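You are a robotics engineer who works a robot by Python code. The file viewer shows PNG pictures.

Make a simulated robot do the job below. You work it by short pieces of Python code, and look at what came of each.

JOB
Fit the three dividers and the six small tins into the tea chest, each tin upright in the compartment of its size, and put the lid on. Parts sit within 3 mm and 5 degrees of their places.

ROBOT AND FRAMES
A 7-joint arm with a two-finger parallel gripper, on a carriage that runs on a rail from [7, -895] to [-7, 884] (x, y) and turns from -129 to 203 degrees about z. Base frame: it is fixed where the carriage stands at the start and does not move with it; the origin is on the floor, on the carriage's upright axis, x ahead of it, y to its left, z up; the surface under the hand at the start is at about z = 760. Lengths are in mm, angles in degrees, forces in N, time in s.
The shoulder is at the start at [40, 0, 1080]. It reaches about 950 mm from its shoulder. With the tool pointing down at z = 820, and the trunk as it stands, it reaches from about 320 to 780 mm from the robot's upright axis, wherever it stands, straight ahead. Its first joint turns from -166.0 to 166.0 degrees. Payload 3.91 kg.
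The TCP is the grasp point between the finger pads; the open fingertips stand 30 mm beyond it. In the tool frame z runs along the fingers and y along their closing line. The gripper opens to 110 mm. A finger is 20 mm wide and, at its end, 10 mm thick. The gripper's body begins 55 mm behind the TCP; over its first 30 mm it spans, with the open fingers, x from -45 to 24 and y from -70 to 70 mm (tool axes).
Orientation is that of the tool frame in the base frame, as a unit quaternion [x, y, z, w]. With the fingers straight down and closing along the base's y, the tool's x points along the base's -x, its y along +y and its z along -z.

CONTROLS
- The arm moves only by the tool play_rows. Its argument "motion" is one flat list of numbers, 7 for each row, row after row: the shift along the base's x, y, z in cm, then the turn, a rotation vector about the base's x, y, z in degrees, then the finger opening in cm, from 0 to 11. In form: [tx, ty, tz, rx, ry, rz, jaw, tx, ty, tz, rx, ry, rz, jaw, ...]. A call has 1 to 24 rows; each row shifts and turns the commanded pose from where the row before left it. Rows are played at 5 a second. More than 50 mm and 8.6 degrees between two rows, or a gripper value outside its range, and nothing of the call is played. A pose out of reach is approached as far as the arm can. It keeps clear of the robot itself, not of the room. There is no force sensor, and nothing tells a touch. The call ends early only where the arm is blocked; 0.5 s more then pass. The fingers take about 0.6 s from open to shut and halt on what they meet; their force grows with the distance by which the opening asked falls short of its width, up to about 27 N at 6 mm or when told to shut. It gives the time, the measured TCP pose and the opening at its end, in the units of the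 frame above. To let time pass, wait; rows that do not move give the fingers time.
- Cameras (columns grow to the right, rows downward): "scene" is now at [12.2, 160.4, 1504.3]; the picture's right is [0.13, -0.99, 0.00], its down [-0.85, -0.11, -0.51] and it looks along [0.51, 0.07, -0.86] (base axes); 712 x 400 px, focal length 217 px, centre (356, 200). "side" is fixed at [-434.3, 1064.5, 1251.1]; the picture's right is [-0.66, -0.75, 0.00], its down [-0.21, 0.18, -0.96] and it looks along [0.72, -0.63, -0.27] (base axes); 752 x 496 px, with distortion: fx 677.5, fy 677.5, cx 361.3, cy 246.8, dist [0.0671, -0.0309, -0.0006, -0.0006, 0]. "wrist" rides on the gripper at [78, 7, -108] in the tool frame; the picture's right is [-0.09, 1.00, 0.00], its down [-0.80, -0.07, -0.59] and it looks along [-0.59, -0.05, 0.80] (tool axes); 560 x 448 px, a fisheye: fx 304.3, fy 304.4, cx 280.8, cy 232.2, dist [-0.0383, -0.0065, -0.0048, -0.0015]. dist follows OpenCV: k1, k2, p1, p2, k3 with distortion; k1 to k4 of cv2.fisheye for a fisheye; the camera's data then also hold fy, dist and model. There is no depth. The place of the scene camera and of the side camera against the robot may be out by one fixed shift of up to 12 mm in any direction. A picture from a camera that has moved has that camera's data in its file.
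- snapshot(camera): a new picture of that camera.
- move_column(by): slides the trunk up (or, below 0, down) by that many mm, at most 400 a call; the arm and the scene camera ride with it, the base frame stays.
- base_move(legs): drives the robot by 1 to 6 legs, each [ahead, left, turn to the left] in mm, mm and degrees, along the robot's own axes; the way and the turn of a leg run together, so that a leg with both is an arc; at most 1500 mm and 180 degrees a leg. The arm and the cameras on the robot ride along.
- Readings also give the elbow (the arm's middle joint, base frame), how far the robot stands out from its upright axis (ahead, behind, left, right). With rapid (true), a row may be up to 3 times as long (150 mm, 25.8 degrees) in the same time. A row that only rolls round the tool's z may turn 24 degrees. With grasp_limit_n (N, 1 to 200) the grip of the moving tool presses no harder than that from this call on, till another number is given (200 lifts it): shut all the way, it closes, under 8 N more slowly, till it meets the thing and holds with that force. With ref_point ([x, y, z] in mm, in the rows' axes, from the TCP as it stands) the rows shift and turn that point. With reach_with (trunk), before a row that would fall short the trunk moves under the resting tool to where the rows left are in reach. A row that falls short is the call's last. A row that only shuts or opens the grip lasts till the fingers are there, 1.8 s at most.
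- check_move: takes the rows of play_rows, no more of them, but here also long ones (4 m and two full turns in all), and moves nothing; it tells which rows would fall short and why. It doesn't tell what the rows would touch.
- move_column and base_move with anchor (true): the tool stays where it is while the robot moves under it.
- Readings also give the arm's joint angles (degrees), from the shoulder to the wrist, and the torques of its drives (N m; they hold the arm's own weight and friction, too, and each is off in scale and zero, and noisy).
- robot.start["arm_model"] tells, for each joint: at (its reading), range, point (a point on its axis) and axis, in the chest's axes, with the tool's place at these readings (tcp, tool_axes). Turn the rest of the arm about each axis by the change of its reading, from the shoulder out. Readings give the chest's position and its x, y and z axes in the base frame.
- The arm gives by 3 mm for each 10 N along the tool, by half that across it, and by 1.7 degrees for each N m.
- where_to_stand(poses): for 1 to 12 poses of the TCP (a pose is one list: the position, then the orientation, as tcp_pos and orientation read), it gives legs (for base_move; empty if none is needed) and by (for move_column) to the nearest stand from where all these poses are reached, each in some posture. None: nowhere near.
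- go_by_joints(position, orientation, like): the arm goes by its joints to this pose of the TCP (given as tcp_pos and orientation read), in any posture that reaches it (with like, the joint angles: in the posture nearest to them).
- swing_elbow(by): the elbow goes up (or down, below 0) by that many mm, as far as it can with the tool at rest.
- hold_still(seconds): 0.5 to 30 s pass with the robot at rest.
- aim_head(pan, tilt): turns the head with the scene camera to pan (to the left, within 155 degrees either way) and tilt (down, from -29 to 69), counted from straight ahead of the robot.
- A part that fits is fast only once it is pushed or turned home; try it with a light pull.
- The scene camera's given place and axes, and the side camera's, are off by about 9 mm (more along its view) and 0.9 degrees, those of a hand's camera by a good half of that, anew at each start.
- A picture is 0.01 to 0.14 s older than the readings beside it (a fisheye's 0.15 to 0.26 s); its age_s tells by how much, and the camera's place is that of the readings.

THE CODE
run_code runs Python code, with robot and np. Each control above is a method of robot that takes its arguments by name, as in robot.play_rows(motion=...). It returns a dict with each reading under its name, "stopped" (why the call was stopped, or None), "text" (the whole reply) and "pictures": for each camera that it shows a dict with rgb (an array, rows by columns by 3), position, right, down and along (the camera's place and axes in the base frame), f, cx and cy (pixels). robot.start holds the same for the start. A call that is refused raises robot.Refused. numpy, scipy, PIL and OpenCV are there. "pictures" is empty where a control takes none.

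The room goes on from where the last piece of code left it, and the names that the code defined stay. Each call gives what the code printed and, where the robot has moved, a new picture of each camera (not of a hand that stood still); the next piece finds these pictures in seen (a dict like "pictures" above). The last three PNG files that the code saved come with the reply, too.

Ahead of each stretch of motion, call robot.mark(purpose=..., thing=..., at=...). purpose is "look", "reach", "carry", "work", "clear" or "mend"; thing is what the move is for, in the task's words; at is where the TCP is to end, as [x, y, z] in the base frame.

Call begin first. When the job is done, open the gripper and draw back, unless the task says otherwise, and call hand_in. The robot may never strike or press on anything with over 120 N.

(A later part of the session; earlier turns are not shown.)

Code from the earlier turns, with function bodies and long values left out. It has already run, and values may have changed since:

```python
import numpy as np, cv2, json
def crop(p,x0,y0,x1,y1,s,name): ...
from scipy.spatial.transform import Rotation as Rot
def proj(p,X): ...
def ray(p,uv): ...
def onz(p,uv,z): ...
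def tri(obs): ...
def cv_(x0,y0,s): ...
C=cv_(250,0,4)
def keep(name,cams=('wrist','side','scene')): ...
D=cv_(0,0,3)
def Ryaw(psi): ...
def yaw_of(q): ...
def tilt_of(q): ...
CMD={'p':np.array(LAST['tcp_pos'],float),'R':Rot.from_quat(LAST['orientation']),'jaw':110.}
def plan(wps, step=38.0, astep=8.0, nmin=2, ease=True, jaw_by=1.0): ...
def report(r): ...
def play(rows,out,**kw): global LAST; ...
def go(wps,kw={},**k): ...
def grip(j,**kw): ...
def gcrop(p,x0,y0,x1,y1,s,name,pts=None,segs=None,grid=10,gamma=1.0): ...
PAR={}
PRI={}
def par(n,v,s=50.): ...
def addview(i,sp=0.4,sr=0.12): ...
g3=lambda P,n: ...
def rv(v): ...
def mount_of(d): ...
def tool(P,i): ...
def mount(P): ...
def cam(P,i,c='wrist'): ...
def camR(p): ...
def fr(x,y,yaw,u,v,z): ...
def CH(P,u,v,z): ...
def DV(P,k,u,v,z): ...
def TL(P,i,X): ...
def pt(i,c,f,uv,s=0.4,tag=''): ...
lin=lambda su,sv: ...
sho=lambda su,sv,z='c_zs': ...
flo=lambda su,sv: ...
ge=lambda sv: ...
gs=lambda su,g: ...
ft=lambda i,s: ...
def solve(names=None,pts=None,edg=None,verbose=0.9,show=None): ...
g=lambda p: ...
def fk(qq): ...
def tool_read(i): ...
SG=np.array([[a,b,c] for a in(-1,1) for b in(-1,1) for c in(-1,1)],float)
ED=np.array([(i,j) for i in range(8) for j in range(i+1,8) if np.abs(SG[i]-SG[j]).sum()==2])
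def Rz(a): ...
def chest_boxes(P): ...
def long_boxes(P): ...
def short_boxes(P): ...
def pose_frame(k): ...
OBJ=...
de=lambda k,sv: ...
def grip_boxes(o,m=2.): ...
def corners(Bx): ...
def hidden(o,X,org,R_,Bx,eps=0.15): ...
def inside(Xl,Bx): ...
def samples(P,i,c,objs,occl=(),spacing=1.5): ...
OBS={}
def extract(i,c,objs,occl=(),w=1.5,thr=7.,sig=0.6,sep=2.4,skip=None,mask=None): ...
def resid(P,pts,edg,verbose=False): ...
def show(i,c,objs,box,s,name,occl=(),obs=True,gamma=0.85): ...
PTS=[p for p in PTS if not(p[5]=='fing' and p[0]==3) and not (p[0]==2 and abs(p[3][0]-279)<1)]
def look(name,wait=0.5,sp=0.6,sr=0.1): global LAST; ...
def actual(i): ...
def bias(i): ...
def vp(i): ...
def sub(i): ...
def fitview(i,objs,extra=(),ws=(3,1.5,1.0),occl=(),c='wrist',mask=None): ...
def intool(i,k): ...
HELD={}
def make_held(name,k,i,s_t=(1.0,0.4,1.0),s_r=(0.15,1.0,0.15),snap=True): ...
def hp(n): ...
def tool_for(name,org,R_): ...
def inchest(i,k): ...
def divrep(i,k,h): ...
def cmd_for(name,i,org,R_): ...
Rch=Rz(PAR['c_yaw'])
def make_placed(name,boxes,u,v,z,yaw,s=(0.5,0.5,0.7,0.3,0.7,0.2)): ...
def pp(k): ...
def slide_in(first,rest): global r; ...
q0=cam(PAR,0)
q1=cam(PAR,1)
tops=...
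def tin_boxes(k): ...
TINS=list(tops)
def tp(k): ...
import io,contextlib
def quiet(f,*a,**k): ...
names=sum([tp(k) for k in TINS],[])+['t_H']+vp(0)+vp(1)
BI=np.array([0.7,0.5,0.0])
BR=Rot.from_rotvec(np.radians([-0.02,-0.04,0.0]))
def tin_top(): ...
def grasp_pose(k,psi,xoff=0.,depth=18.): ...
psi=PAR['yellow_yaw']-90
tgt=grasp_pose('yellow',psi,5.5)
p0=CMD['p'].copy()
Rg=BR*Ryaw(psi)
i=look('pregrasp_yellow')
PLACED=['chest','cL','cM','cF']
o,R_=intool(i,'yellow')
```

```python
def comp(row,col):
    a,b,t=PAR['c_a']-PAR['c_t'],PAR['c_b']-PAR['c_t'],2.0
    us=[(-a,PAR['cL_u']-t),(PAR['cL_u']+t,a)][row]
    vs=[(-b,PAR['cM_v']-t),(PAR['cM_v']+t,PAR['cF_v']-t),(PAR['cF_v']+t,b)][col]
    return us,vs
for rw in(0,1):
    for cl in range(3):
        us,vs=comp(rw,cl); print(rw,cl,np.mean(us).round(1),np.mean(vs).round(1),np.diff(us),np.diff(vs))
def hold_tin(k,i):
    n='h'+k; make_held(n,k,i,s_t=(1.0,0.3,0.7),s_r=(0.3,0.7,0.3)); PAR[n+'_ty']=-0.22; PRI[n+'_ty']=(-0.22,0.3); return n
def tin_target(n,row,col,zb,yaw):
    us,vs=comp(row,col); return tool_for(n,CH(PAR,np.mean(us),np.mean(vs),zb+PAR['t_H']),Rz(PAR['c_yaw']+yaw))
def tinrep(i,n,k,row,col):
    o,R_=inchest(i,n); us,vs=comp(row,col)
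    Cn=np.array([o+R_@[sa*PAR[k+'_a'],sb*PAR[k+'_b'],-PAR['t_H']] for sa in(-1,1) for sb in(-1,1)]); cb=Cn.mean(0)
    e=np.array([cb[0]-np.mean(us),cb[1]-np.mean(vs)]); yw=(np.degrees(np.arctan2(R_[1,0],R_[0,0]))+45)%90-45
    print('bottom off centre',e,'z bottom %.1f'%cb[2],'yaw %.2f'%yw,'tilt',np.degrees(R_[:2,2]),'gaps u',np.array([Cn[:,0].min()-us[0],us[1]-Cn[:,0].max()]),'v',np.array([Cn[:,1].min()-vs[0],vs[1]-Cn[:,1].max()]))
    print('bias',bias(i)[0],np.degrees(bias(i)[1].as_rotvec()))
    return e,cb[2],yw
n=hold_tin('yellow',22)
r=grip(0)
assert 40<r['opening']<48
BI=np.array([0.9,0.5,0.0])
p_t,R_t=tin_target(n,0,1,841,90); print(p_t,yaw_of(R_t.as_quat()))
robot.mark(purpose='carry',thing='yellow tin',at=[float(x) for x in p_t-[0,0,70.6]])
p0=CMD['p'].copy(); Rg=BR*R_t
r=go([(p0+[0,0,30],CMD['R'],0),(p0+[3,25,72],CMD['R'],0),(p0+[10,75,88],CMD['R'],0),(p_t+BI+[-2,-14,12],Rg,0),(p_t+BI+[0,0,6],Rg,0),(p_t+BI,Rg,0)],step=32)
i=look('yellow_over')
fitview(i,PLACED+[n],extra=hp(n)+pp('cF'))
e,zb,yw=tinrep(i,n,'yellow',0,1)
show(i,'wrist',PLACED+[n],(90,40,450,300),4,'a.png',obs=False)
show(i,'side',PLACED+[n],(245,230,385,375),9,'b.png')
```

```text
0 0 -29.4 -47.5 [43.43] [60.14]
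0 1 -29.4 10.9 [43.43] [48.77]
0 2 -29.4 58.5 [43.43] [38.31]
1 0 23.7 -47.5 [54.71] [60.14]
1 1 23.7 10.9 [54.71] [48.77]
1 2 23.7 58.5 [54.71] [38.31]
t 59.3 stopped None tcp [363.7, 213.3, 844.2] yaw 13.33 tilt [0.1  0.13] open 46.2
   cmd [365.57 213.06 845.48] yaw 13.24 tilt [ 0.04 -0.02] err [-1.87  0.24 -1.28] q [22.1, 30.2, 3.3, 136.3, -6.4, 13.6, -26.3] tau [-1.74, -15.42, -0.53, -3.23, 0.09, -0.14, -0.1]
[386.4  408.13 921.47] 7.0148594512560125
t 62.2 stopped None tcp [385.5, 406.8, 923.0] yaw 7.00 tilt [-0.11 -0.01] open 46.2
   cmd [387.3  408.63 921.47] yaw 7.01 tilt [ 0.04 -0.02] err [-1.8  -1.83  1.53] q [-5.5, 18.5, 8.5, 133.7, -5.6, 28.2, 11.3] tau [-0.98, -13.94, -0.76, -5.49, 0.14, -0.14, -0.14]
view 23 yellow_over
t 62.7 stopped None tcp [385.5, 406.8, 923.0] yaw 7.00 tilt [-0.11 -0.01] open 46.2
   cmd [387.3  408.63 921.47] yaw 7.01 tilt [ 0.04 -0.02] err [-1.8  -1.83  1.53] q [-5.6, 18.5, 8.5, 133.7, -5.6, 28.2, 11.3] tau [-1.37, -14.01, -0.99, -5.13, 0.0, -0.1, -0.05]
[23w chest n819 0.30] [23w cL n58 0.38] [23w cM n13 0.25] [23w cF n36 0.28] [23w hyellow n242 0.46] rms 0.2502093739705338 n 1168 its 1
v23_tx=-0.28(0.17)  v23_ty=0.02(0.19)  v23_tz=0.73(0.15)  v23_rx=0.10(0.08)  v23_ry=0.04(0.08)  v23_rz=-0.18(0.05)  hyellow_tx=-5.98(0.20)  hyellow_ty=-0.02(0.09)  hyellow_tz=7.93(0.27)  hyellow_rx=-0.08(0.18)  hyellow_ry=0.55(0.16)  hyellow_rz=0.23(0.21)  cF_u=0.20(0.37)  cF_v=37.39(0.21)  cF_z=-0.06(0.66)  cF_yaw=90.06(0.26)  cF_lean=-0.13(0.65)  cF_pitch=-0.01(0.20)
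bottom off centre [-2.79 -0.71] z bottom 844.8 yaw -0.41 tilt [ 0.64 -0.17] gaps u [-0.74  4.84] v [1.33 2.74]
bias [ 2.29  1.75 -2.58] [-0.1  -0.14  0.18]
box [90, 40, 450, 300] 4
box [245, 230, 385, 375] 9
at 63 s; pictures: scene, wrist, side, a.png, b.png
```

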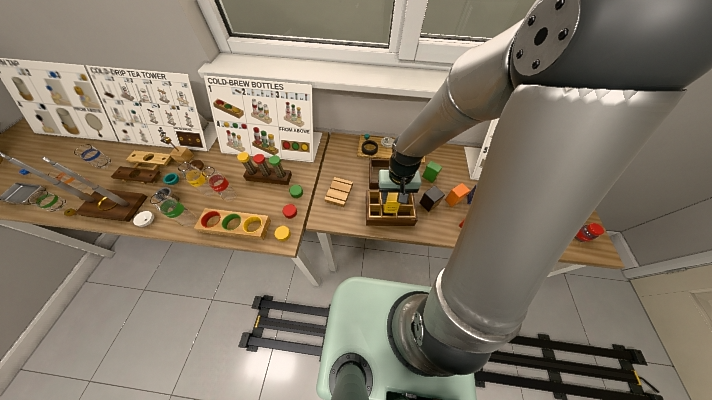

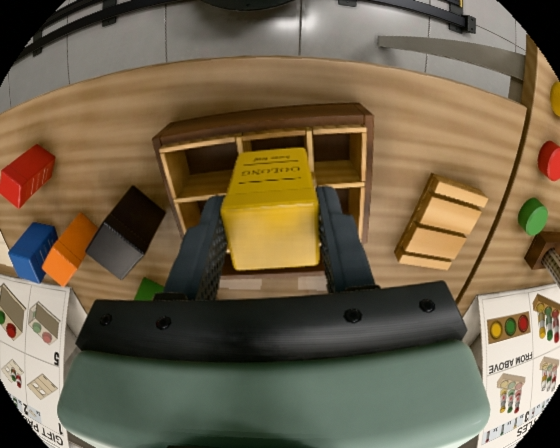

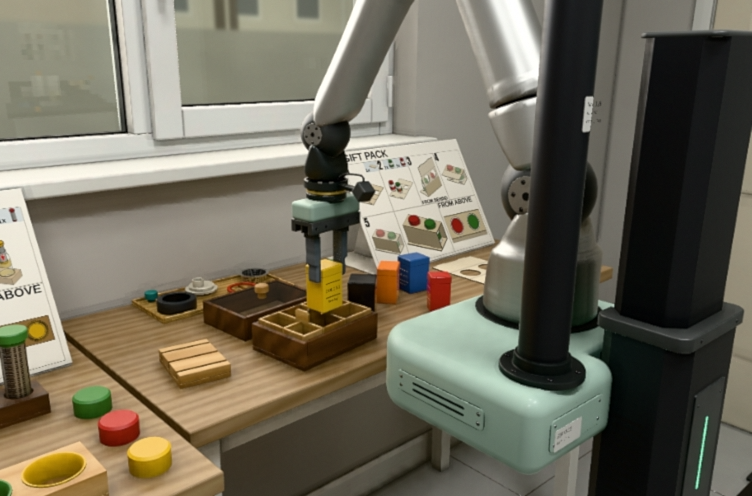

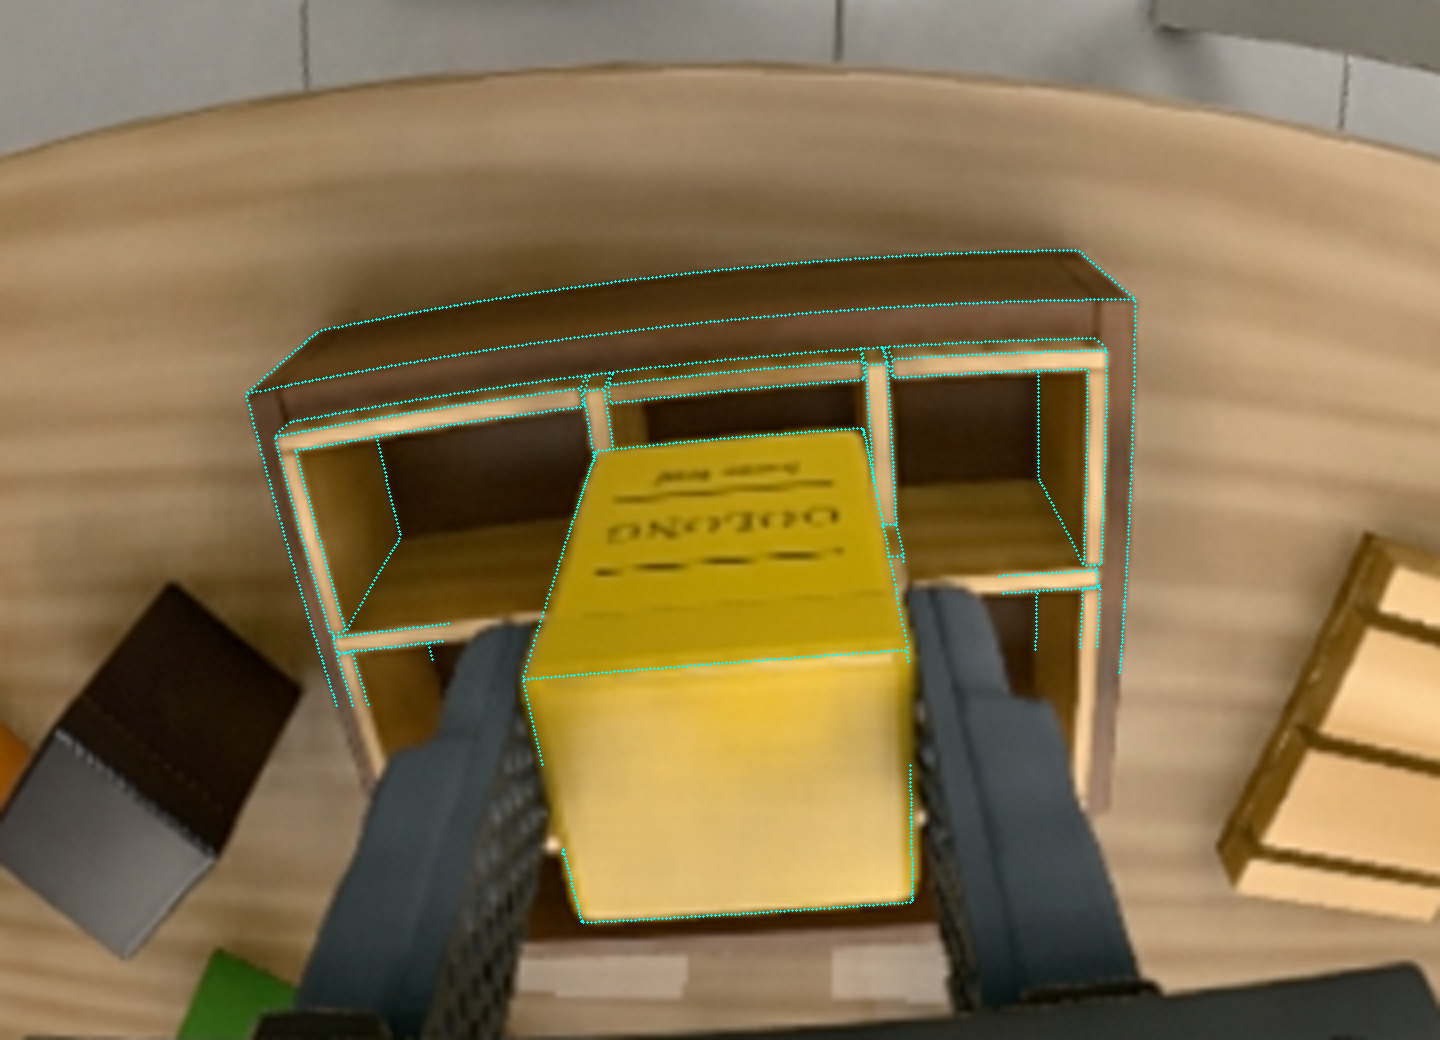

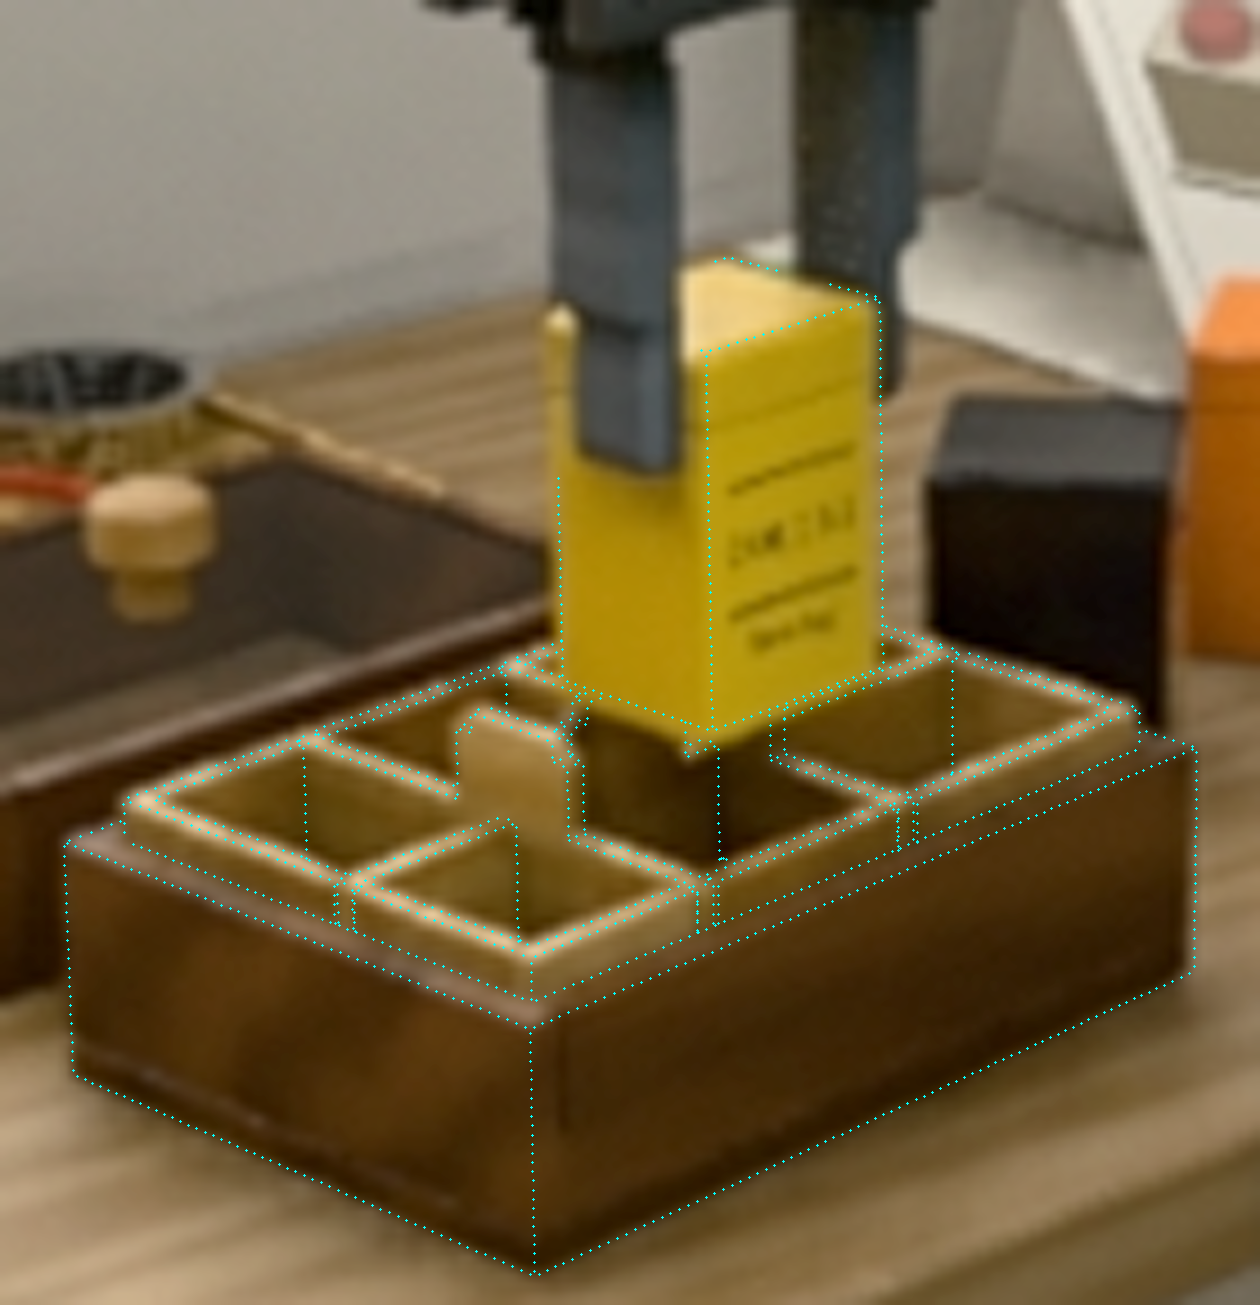

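```python
par('t_rv',1.5,1);par('t_rt',1.5,1);par('t_rb',0.5,0.7);par('t_c',0.2,0.3)
def tin_boxes(k): 
    def f(P):
        a,b,c=P[k+'_a'],P[k+'_b'],P['t_c']
        return np.array([[-a,-b,-12,a,b,0],[-a+c,-b+c,-P['t_H'],a-c,b-c,-12]])
    return f
ISTIN={}
for k in TINS: OBJ[k]=(OBJ[k][0],tin_boxes(k)); ISTIN[k]=k
OBJ['hyellow']=(OBJ['hyellow'][0],tin_boxes('yellow')); ISTIN['hyellow']='yellow'
EMID=(SG[ED[:,0]]+SG[ED[:,1]])/2
def resid(P,pts,edg,verbose=False):
    cams={}; out=[np.zeros(0)]; bx={}
    def gc(i,c):
        if (i,c) not in cams: cams[i,c]=cam(P,i,c)
        return cams[i,c]
    for i,c,f,uv,s,tag in pts:
        if c is None: out.append(np.atleast_1d(f(P))/s); continue
        e=proj(gc(i,c),f(P))[0]-uv; out.append(e/s)
        if verbose and np.abs(e).max()>verbose*1.5: print(i,c,tag,uv,e)
    for (i,c,k),o in edg.items():
        q=gc(i,c); org,R_=OBJ[k][0](P,i)
        if k not in bx: bx[k]=corners(OBJ[k][1](P))
        Cn=(bx[k]@R_.T+org-q['position'])@q['M'].T
        n=np.cross(Cn[:,ED[:,0]],Cn[:,ED[:,1]]); n/=np.linalg.norm(n,axis=2,keepdims=True)+1e-12
        nn=n[o['b'],o['e']]; e=(nn*o['dirs']).sum(1)*q['f']
        if k in ISTIN:
            nl=nn@q['M']@R_; em=EMID[o['e']]; sg=np.sign((nl*em).sum(1))
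            rad=np.where(em[:,2]==0,P['t_rv'],np.where(em[:,2]>0,P['t_rt'],P['t_rb']))
            e=e*sg+rad*(np.abs(nl).sum(1)-1)/o['dist']*q['f']
        out.append(e/o['s'])
        if verbose: print(f'[{i}{c[0]} {k} n{len(e)} {np.sqrt(np.mean(e**2)):.2f}]',end=' ')
    return np.concatenate(out)
_extract=extract
def extract(i,c,objs,occl=(),**kw):
    q=cam(PAR,i,c); cl={k:(lambda f:(q['position']-f[0])@f[1])(OBJ[k][0](PAR,i)) for k in objs if k in ISTIN}
    def skip(k,b,e):
        if k not in ISTIN: return False
        em=EMID[e]
        if (b==0 and em[2]<0) or (b==1 and em[2]>0): return True
        Bx=OBJ[k][1](PAR)[b]; vis=[(cl[k][a]>Bx[3+a]) if em[a]>0 else (cl[k][a]<Bx[a]) for a in range(3) if em[a]!=0]
        return sum(vis)!=1
    cache={}
    def sk(k,b,e):
        if (k,b,e) not in cache: cache[k,b,e]=skip(k,b,e)
        return cache[k,b,e]
    r_=_extract(i,c,objs,occl,skip=sk,**kw)
    for k in cl:
        if (i,c,k) in OBS:
            org,R_=OBJ[k][0](PAR,i); o=OBS[i,c,k]; Bx=OBJ[k][1](PAR)[o['b']]
            mid=(Bx[:,:3]+Bx[:,3:])/2+EMID[o['e']]*(Bx[:,3:]-Bx[:,:3])/2
            o['dist']=np.linalg.norm(mid-cl[k],axis=1)
    return r_
for k in [k for k in OBS if k[2] in ISTIN]: del OBS[k]
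SZ={'yellow':(23.3,20.5),'red':(20.5,18),'blue':(26.3,23.3),'orange':(20.5,29),'black':(26.3,29),'green':(26.3,18)}
for k,(a,b) in SZ.items(): par(k+'_a',a,0.7); par(k+'_b',b,0.7)
PAR.update(hyellow_tz=9.1,hyellow_tx=-6.4,hyellow_ry=0,hyellow_rz=0,hyellow_rx=0)
def tie(a,b,s=0.1): PTS.append((None,None,lambda P:P[a]-P[b],None,s,'tie'))
for a,b in [('yellow_b','red_a'),('yellow_b','orange_a'),('blue_a','black_a'),('blue_a','green_a'),('yellow_a','blue_b'),('red_b','green_b'),('orange_b','black_b')]: tie(a,b)
def grasp_tie(n,k,i):
    def f(P):
        p,Rt=tool(P,i); org,R_=OBJ[k][0](P,i); o=Rt.T@(org-p); Rh=rv(g3(P,n+'_r'))@HELD[n]; zt=Rt.T@R_[:,2]
        return np.r_[(o-g3(P,n+'_t'))[[0,2]]/0.35,np.degrees(zt[0]-Rh[0,2])/0.25]
    PTS.append((None,None,f,None,1.0,'grasp'))
    for a in('_tx','_tz'): PRI[n+a]=(PRI[n+a][0],5)
grasp_tie('hyellow','yellow',22)
rest=[k for k in TINS if k!='yellow']
tn=sum([tp(k) for k in TINS],[])+['t_H','t_rv','t_rt','t_rb','t_c']+hp('hyellow')+vp(0)+vp(1)+vp(22)+vp(23)
for w in (2.0,1.2):
    for i,c in [(0,'wrist'),(1,'wrist'),(2,'wrist'),(12,'wrist'),(16,'wrist'),(18,'wrist'),(22,'wrist'),(0,'side')]:
        extract(i,c,TINS,occl=['chest'],w=w)
    extract(23,'wrist',rest+PLACED+['hyellow'],w=w); extract(23,'side',PLACED+['hyellow'],w=w)
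    so={k:v for k,v in OBS.items() if k[2] in ISTIN or k[0] in(0,1,22,23)}
    solve(tn,[p for p in PTS if p[1] is None],so,show=TINS+['t_','h','v2'],verbose=0.9 if w<2 else 0)
e,zb,yw=tinrep(23,'hyellow','yellow',0,1)
show(23,'wrist',PLACED+['hyellow'],(190,120,350,290),8,'a.png')
show(23,'side',PLACED+['hyellow'],(285,245,365,335),14,'b.png')
```

```text
rms 0.3420002571802757 n 6769 its 2
red_x=398.61(0.11)  red_y=118.09(0.20)  red_yaw=55.31(0.40)  red_a=20.12(0.09)  red_b=17.31(0.13)  blue_x=516.95(0.16)  blue_y=69.34(0.24)  blue_yaw=82.84(0.42)  blue_a=25.82(0.09)  blue_b=23.22(0.10)  orange_x=507.26(0.14)  orange_y=151.64(0.18)  orange_yaw=39.88(0.24)  orange_a=20.21(0.08)  orange_b=28.42(0.11)  black_x=476.94(0.10)  black_y=248.83(0.11)  black_yaw=44.02(0.16)  black_a=25.99(0.06)  black_b=28.41(0.11)  green_x=607.81(0.27)  green_y=241.68(0.20)  green_yaw=56.64(0.66)  green_a=25.86(0.11)  green_b=17.33(0.15)  yellow_x=369.98(0.06)  yellow_y=213.41(0.11)  yellow_yaw=104.01(0.19)  yellow_a=23.25(0.07)  yellow_b=20.23(0.07)  t_H=72.59(0.23)  t_rv=2.03(0.27)  t_rt=2.60(0.48)  t_rb=-1.21(0.24)  t_c=0.34(0.05)  hyellow_tx=-6.88(0.21)  hyellow_ty=-0.23(0.09)  hyellow_tz=8.59(0.32)  hyellow_rx=-0.17(0.14)  hyellow_ry=0.15(0.18)  hyellow_rz=0.41(0.20)  v22_tx=-0.62(0.14)  v22_ty=-0.74(0.13)  v22_tz=-0.70(0.14)  v22_rx=0.03(0.05)  v22_ry=0.06(0.07)  v22_rz=0.00(0.04)  v23_tx=-0.16(0.14)  v23_ty=0.16(0.11)  v23_tz=0.52(0.14)  v23_rx=0.04(0.04)  v23_ry=0.04(0.07)  v23_rz=-0.02(0.02)
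[0w chest n275 0.31] [1w chest n997 0.24] [1w L n120 0.28] [1w M n65 0.19] [1w F n108 0.21] [0s chest n242 0.19] [0s L n17 0.08] [0s M n5 0.24] [0s F n30 0.17] [22w chest n432 0.31] [0w red n53 0.53] [0w blue n102 0.56] [0w orange n114 0.34] [0w black n107 0.37] [0w green n34 0.20] [0w yellow n77 0.29] [1w red n79 0.20] [1w blue n65 0.19] [1w orange n75 0.26] [1w black n85 0.15] [1w green n65 0.34] [1w yellow n92 0.28] [2w red n35 0.17] [2w black n23 0.11] [2w green n25 0.38] [2w yellow n88 0.52] [12w red n41 0.17] [12w blue n42 0.56] [12w orange n75 0.46] [12w black n182 0.31] [12w green n40 0.21] [12w yellow n124 0.37] [16w red n4 0.60] [16w blue n9 0.59] [16w orange n55 0.40] [16w black n154 0.18] [16w yellow n58 0.42] [18w red n12 0.40] [18w blue n10 0.22] [18w orange n53 0.36] [18w black n112 0.24] [18w green n37 0.34] [18w yellow n49 0.44] [22w red n134 0.24] [22w blue n11 0.09] [22w black n27 0.19] [22w yellow n143 0.36] [0s red n40 0.71] [0s blue n20 0.28] [0s orange n31 0.65] [0s black n27 0.40] [0s green n33 0.34] [0s yellow n61 0.44] [23w red n80 0.21] [23w blue n70 0.28] [23w orange n82 0.38] [23w black n139 0.25] [23w green n6 0.30] [23w chest n813 0.36] [23w cL n58 0.52] [23w cM n14 0.22] [23w cF n35 0.30] [23w hyellow n103 0.46] [23s chest n219 0.28] [23s cL n2 0.49] [23s cF n2 0.53] [23s hyellow n49 0.36] rms 0.303609858574664 n 6676 its 1
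red_x=398.52(0.11)  red_y=118.28(0.20)  red_yaw=55.32(0.41)  red_a=20.11(0.09)  red_b=17.32(0.13)  blue_x=516.90(0.16)  blue_y=69.45(0.24)  blue_yaw=83.13(0.42)  blue_a=25.84(0.09)  blue_b=23.29(0.11)  orange_x=507.21(0.14)  orange_y=151.70(0.18)  orange_yaw=39.84(0.25)  orange_a=20.20(0.08)  orange_b=28.43(0.11)  black_x=476.93(0.10)  black_y=248.88(0.11)  black_yaw=44.08(0.16)  black_a=25.99(0.06)  black_b=28.45(0.11)  green_x=607.73(0.28)  green_y=241.71(0.20)  green_yaw=56.60(0.67)  green_a=25.87(0.11)  green_b=17.34(0.16)  yellow_x=370.01(0.06)  yellow_y=213.34(0.12)  yellow_yaw=103.85(0.20)  yellow_a=23.31(0.08)  yellow_b=20.24(0.07)  t_H=72.52(0.24)  t_rv=2.14(0.28)  t_rt=2.14(0.50)  t_rb=-1.08(0.24)  t_c=0.35(0.05)  hyellow_tx=-7.09(0.22)  hyellow_ty=-0.23(0.09)  hyellow_tz=8.76(0.33)  hyellow_rx=-0.02(0.15)  hyellow_ry=0.26(0.18)  hyellow_rz=0.27(0.20)  v22_tx=-0.72(0.14)  v22_ty=-0.56(0.13)  v22_tz=-0.96(0.14)  v22_rx=0.05(0.05)  v22_ry=-0.01(0.08)  v22_rz=-0.04(0.04)  v23_tx=-0.15(0.14)  v23_ty=0.17(0.11)  v23_tz=0.50(0.14)  v23_rx=0.04(0.04)  v23_ry=0.04(0.07)  v23_rz=-0.01(0.02)
bottom off centre [-1.2  -0.93] z bottom 842.5 yaw -0.28 tilt [ 0.36 -0.05] gaps u [0.16 2.56] v [0.09 1.95]
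bias [ 2.16  1.61 -2.35] [-0.04 -0.15  0.01]
box [190, 120, 350, 290] 8
box [285, 245, 365, 335] 14
at 63 s; pictures: a.png, b.png
```

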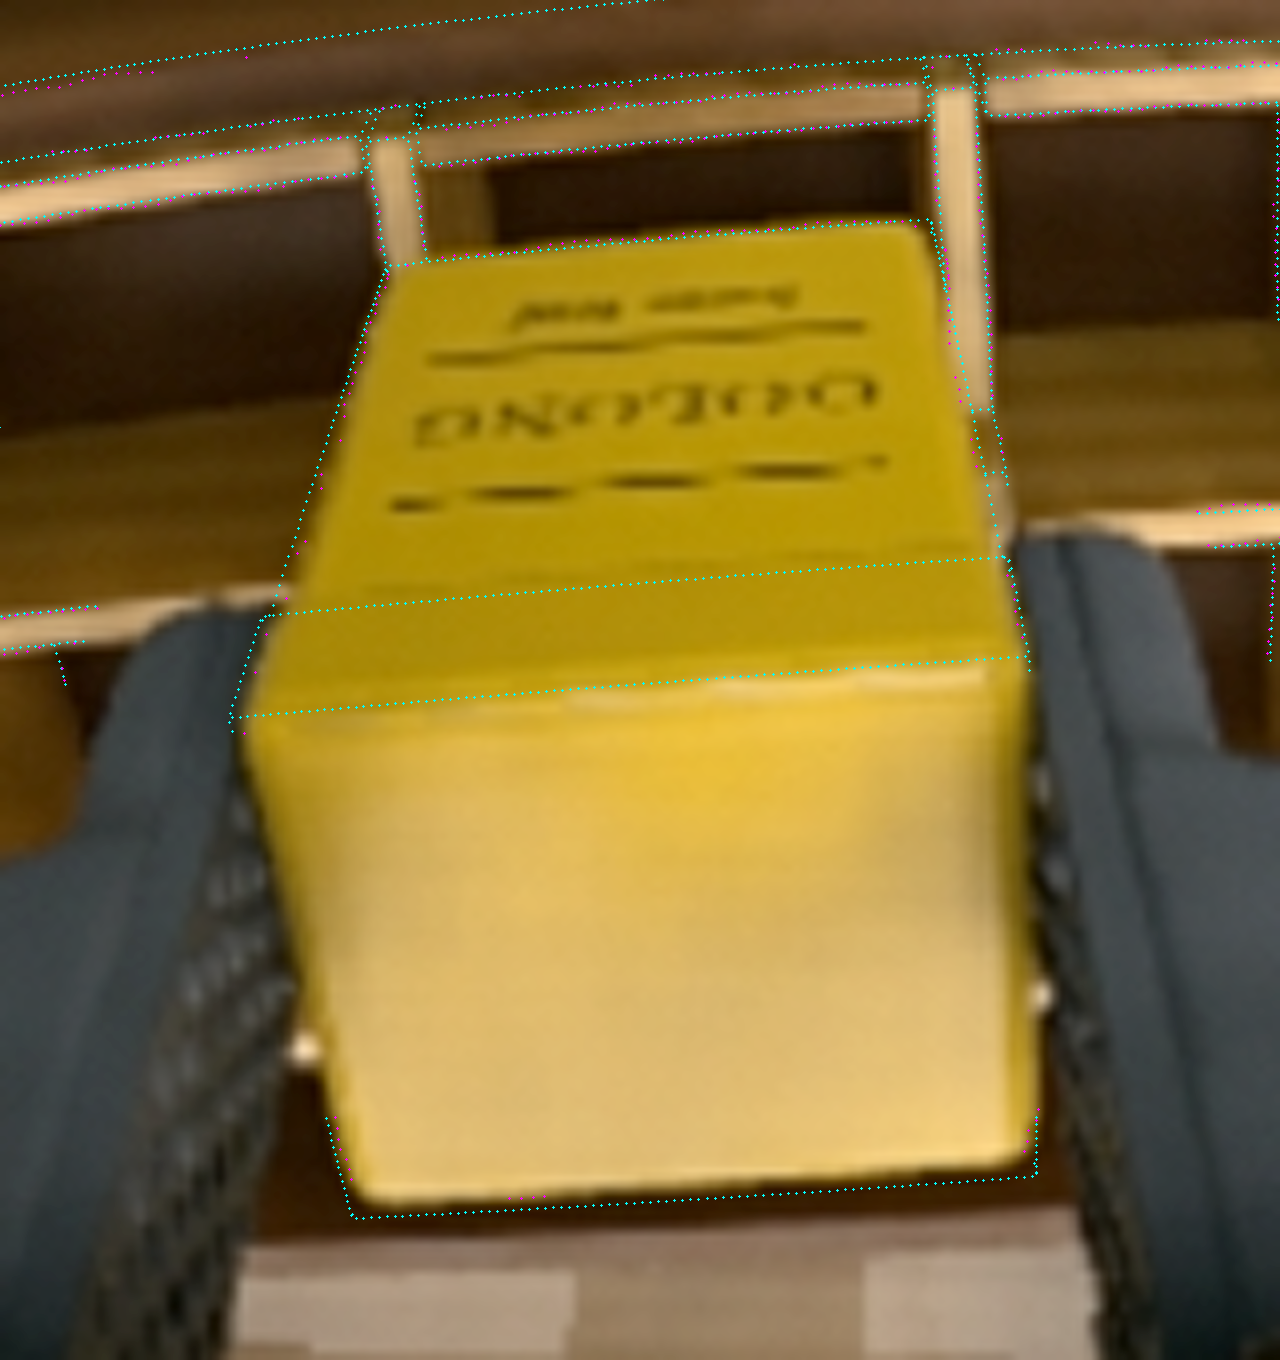

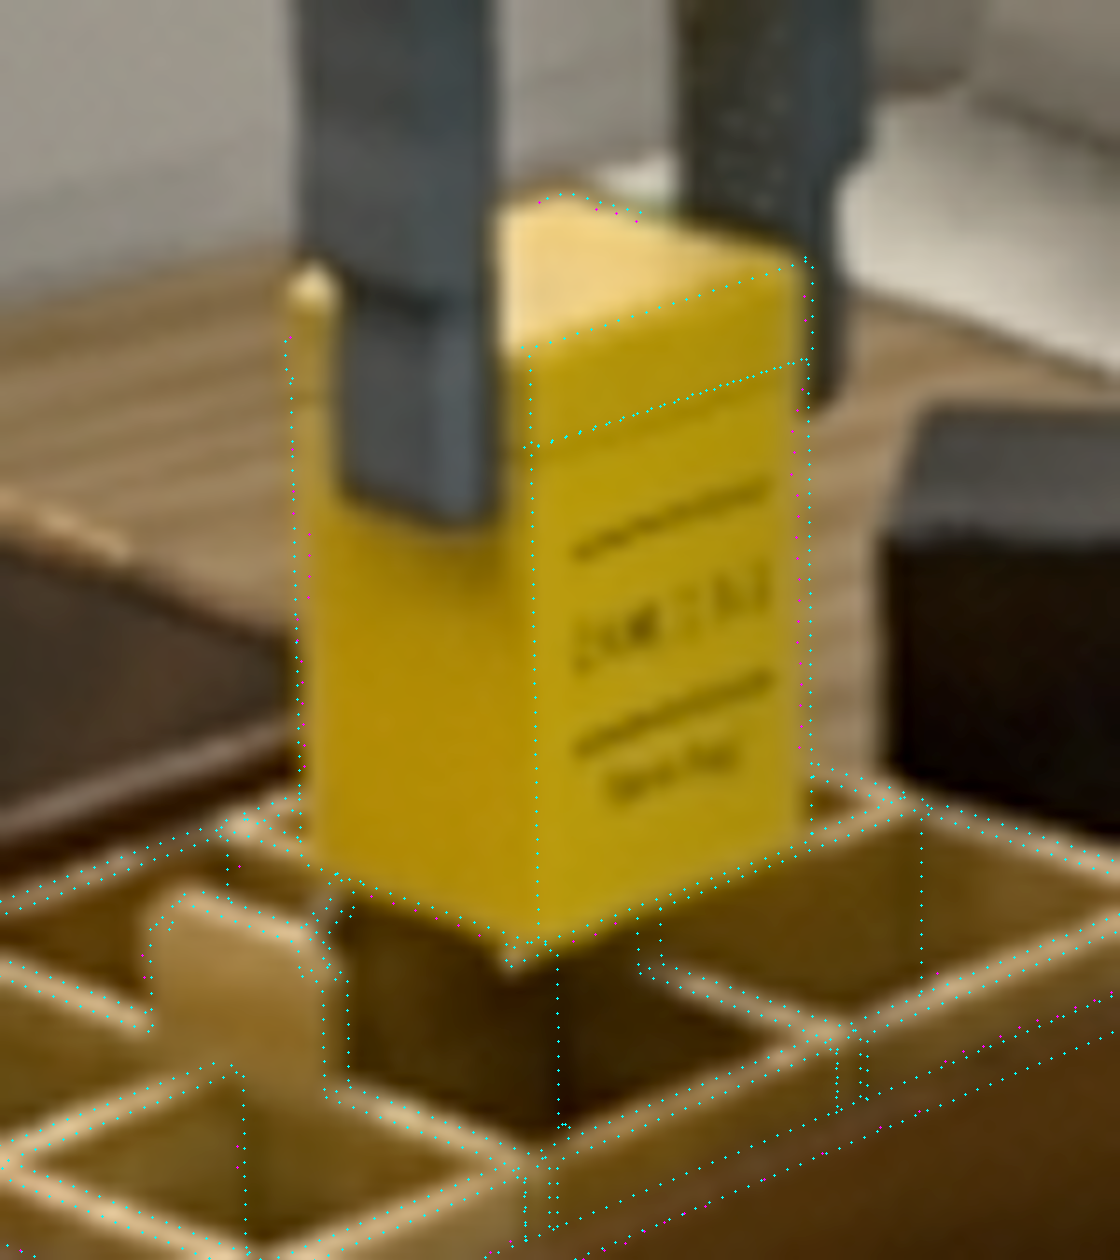

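```python
r=go([(CMD['p']+Rch@[0.2,0.0,-3.3],CMD['R'],0)],nmin=3,ease=False)
i=look('yellow_low')
fitview(i,PLACED+['hyellow'],ws=(2.5,1.2))
e,zb,yw=tinrep(i,'hyellow','yellow',0,1)
if np.abs(e).max()<0.8:
    r=go([(CMD['p']+Rch@[-0.5*e[0],-0.5*e[1],-5],CMD['R'],0)],nmin=3,ease=False)
    if r['tcp_pos'][2]-CMD['p'][2]<1.7:
        r=go([(CMD['p']+[0,0,-(zb-5-PAR['c_zt']+3)],CMD['R'],0)],nmin=4,step=5,ease=False)
    i=look('yellow_rim')
    fitview(i,PLACED+['hyellow'],ws=(2.5,1.2))
    e,zb,yw=tinrep(i,'hyellow','yellow',0,1)
show(i,'wrist',PLACED+['hyellow'],(190,100,350,290),7,'a.png',obs=False)
show(i,'side',PLACED+['hyellow'],(265,255,385,355),11,'b.png')
```

```text
t 63.6 stopped None tcp [384.5, 406.8, 920.2] yaw 7.00 tilt [-0.11 -0.01] open 46.2
   cmd [387.5  408.66 918.17] yaw 7.01 tilt [ 0.04 -0.02] err [-3.   -1.86  2.03] q [-5.7, 19.1, 8.4, 133.8, -5.8, 27.6, 11.5] tau [-1.39, -13.58, -0.57, -4.49, 0.03, -0.15, -0.03]
view 24 yellow_low
t 64.1 stopped None tcp [384.6, 406.8, 920.2] yaw 7.00 tilt [-0.11 -0.01] open 46.2
   cmd [387.5  408.66 918.17] yaw 7.01 tilt [ 0.04 -0.02] err [-2.9  -1.86  2.03] q [-5.7, 19.1, 8.4, 133.8, -5.8, 27.6, 11.5] tau [-1.06, -14.19, -0.16, -5.21, 0.11, -0.13, -0.12]
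[24w chest n821 0.30] [24w cL n59 0.30] [24w cM n11 0.16] [24w cF n36 0.22] [24w hyellow n96 0.47] rms 0.23612682217489828 n 1023 its 1
v24_tx=0.00(0.17)  v24_ty=-0.15(0.17)  v24_tz=0.09(0.15)  v24_rx=0.07(0.07)  v24_ry=0.05(0.08)  v24_rz=-0.15(0.05)
bottom off centre [-1.48 -0.98] z bottom 839.2 yaw -0.43 tilt [ 0.35 -0.13] gaps u [-0.18  2.78] v [-0.02  1.94]
bias [ 2.64  1.82 -2.36] [-0.12 -0.14  0.16]
box [190, 100, 350, 290] 7
box [265, 255, 385, 355] 11
at 64 s; pictures: scene, wrist, side, a.png, b.png
```

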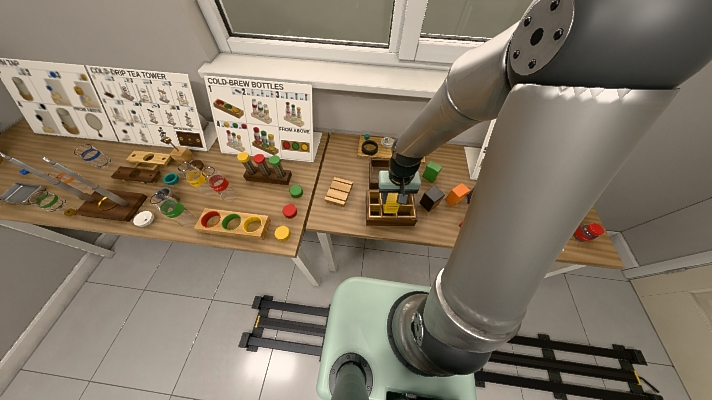

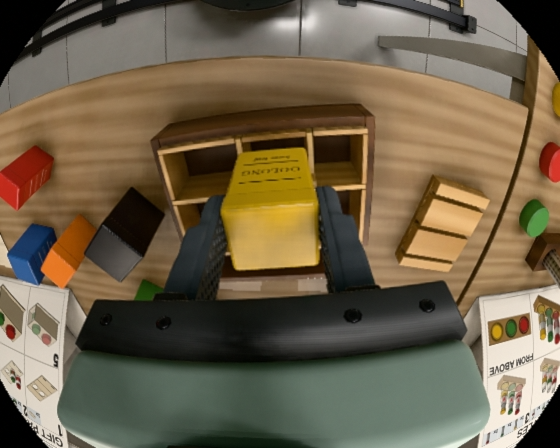

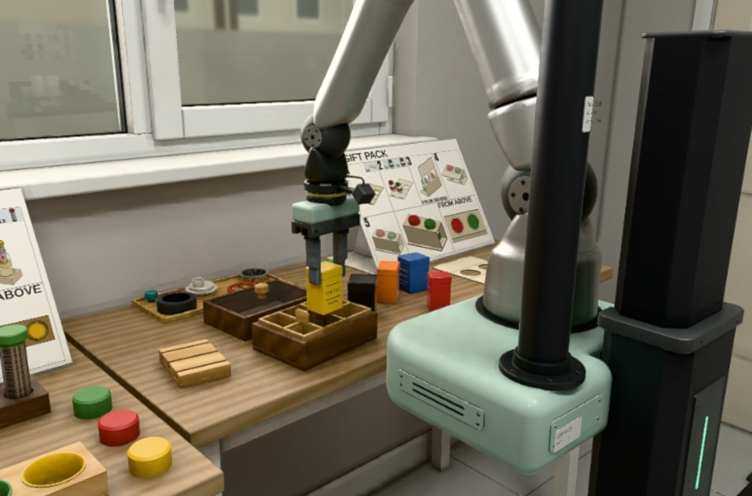

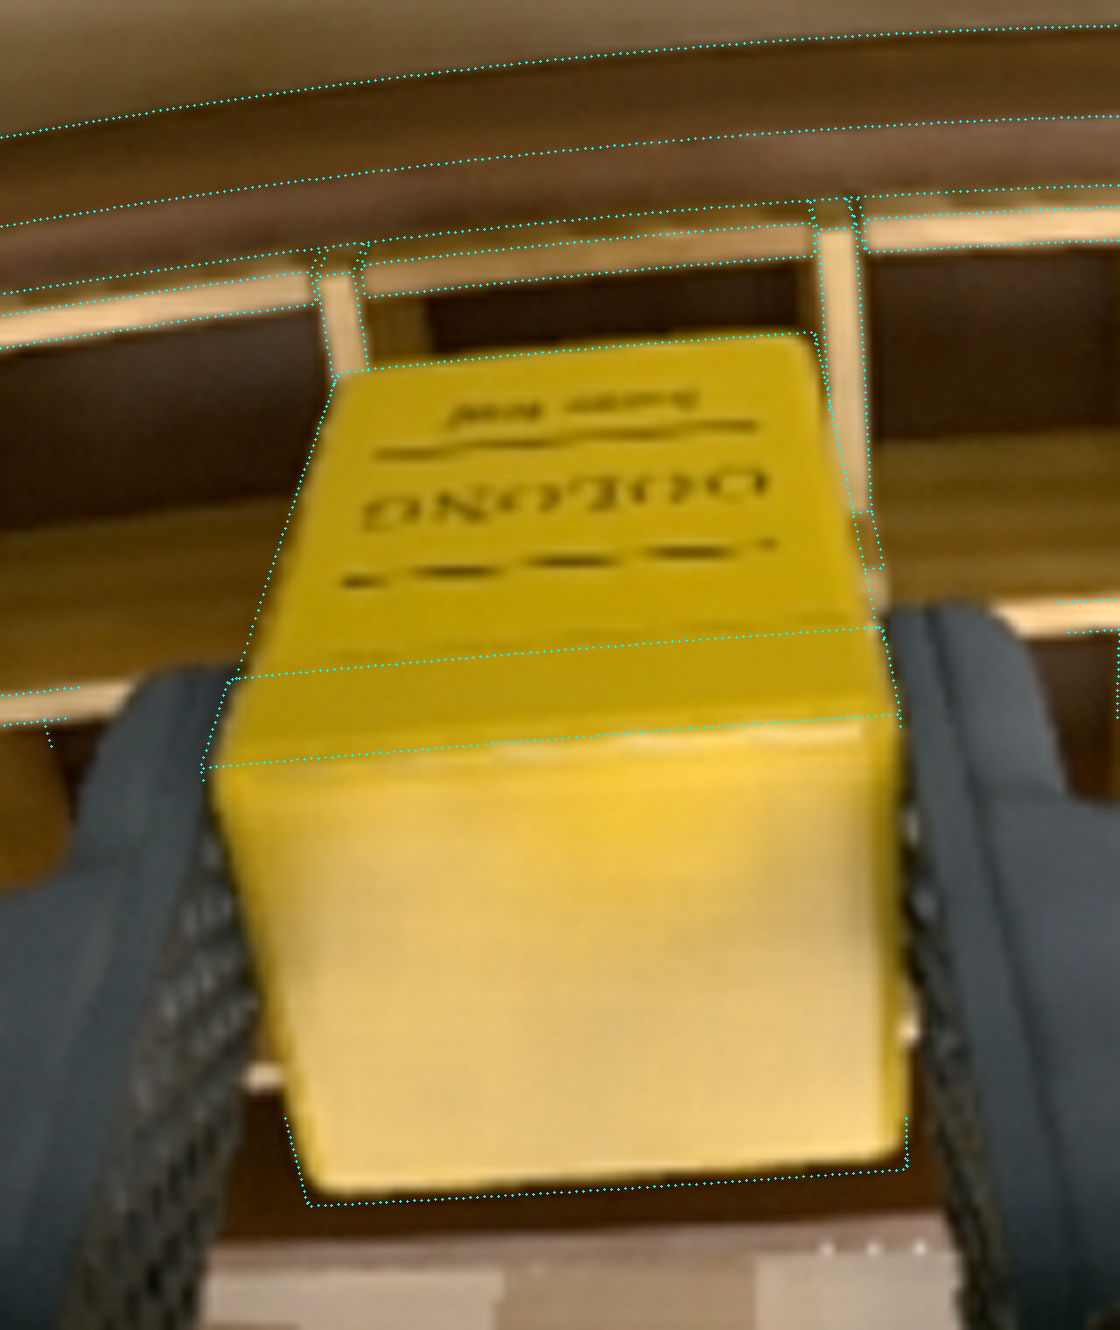

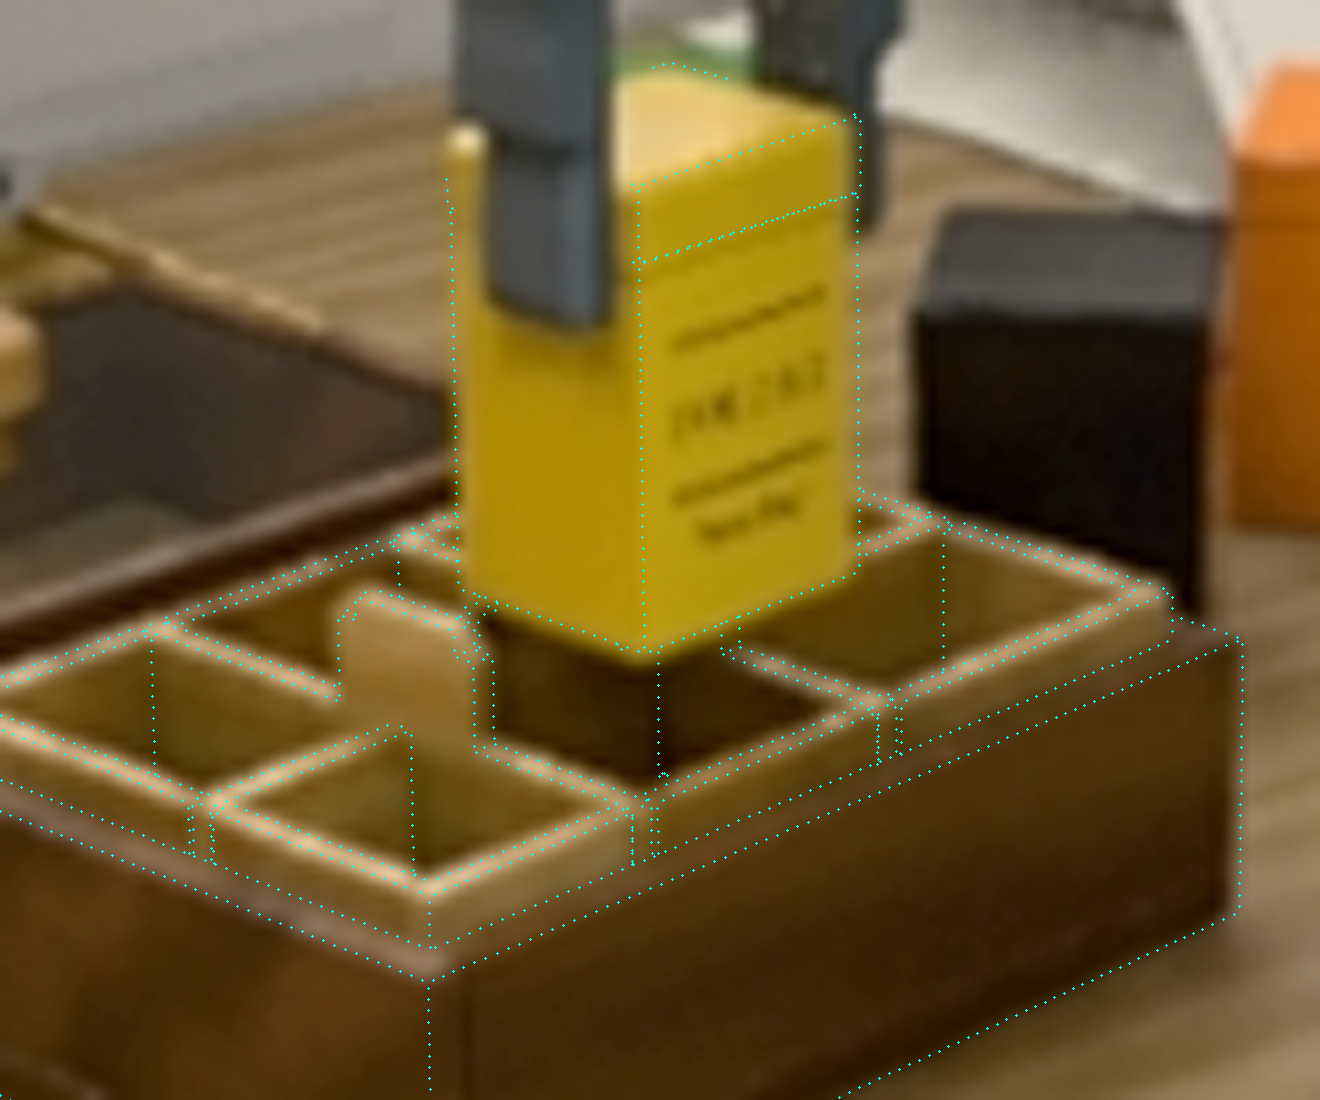

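```python
r=go([(CMD['p']+Rch@[0.9,0.5,-2],Rot.from_euler('z',0.35,degrees=True)*CMD['R'],0),(CMD['p']+Rch@[0.9,0.5,-7],Rot.from_euler('z',0.35,degrees=True)*CMD['R'],0)],step=2,ease=False)
if r['tcp_pos'][2]-CMD['p'][2]<3.2:
    r=go([(CMD['p']+[0,0,-10],CMD['R'],0)],nmin=3,ease=False)
i=look('yellow_rim')
fitview(i,PLACED+['hyellow'],ws=(2.5,1.2))
e,zb,yw=tinrep(i,'hyellow','yellow',0,1)
show(i,'wrist',PLACED+['hyellow'],(190,100,350,290),7,'a.png',obs=False)
show(i,'side',PLACED+['hyellow'],(265,255,385,355),11,'b.png')
```

```text
t 65.2 stopped None tcp [387.4, 407.3, 912.4] yaw 7.57 tilt [-0.11 -0.01] open 46.2
   cmd [388.33 409.26 911.17] yaw 7.36 tilt [ 0.04 -0.02] err [-0.93 -1.96  1.23] q [-5.9, 20.5, 8.1, 133.5, -6.3, 26.4, 11.4] tau [-1.6, -14.17, -0.82, -4.52, 0.01, -0.14, -0.07]
t 66.1 stopped None tcp [386.3, 409.5, 902.7] yaw 7.57 tilt [-0.11 -0.01] open 46.2
   cmd [388.33 409.26 901.17] yaw 7.36 tilt [ 0.04 -0.02] err [-2.03  0.24  1.53] q [-6.5, 21.9, 7.7, 133.7, -6.8, 24.9, 12.1] tau [-1.73, -14.83, -0.77, -4.53, -0.01, -0.13, 0.0]
view 25 yellow_rim
t 66.6 stopped None tcp [386.2, 409.5, 902.9] yaw 7.57 tilt [-0.11 -0.01] open 46.2
   cmd [388.33 409.26 901.17] yaw 7.36 tilt [ 0.04 -0.02] err [-2.13  0.24  1.73] q [-6.5, 21.9, 7.7, 133.7, -6.8, 24.9, 12.1] tau [-1.29, -14.88, -0.79, -4.7, 0.1, -0.1, -0.09]
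[25w chest n921 0.33] [25w cL n66 0.26] [25w cM n13 0.17] [25w cF n26 0.29] [25w hyellow n91 0.47] rms 0.2281054314282084 n 1117 its 1
v25_tx=0.10(0.14)  v25_ty=-1.07(0.15)  v25_tz=0.08(0.14)  v25_rx=0.05(0.07)  v25_ry=0.06(0.08)  v25_rz=-0.14(0.04)
bottom off centre [0.78 0.52] z bottom 821.9 yaw 0.10 tilt [ 0.31 -0.13] gaps u [2.21 0.66] v [1.6  0.56]
bias [ 1.46  0.73 -1.97] [-0.12 -0.11 -0.02]
box [190, 100, 350, 290] 7
box [265, 255, 385, 355] 11
at 67 s; pictures: scene, wrist, side, a.png, b.png
```

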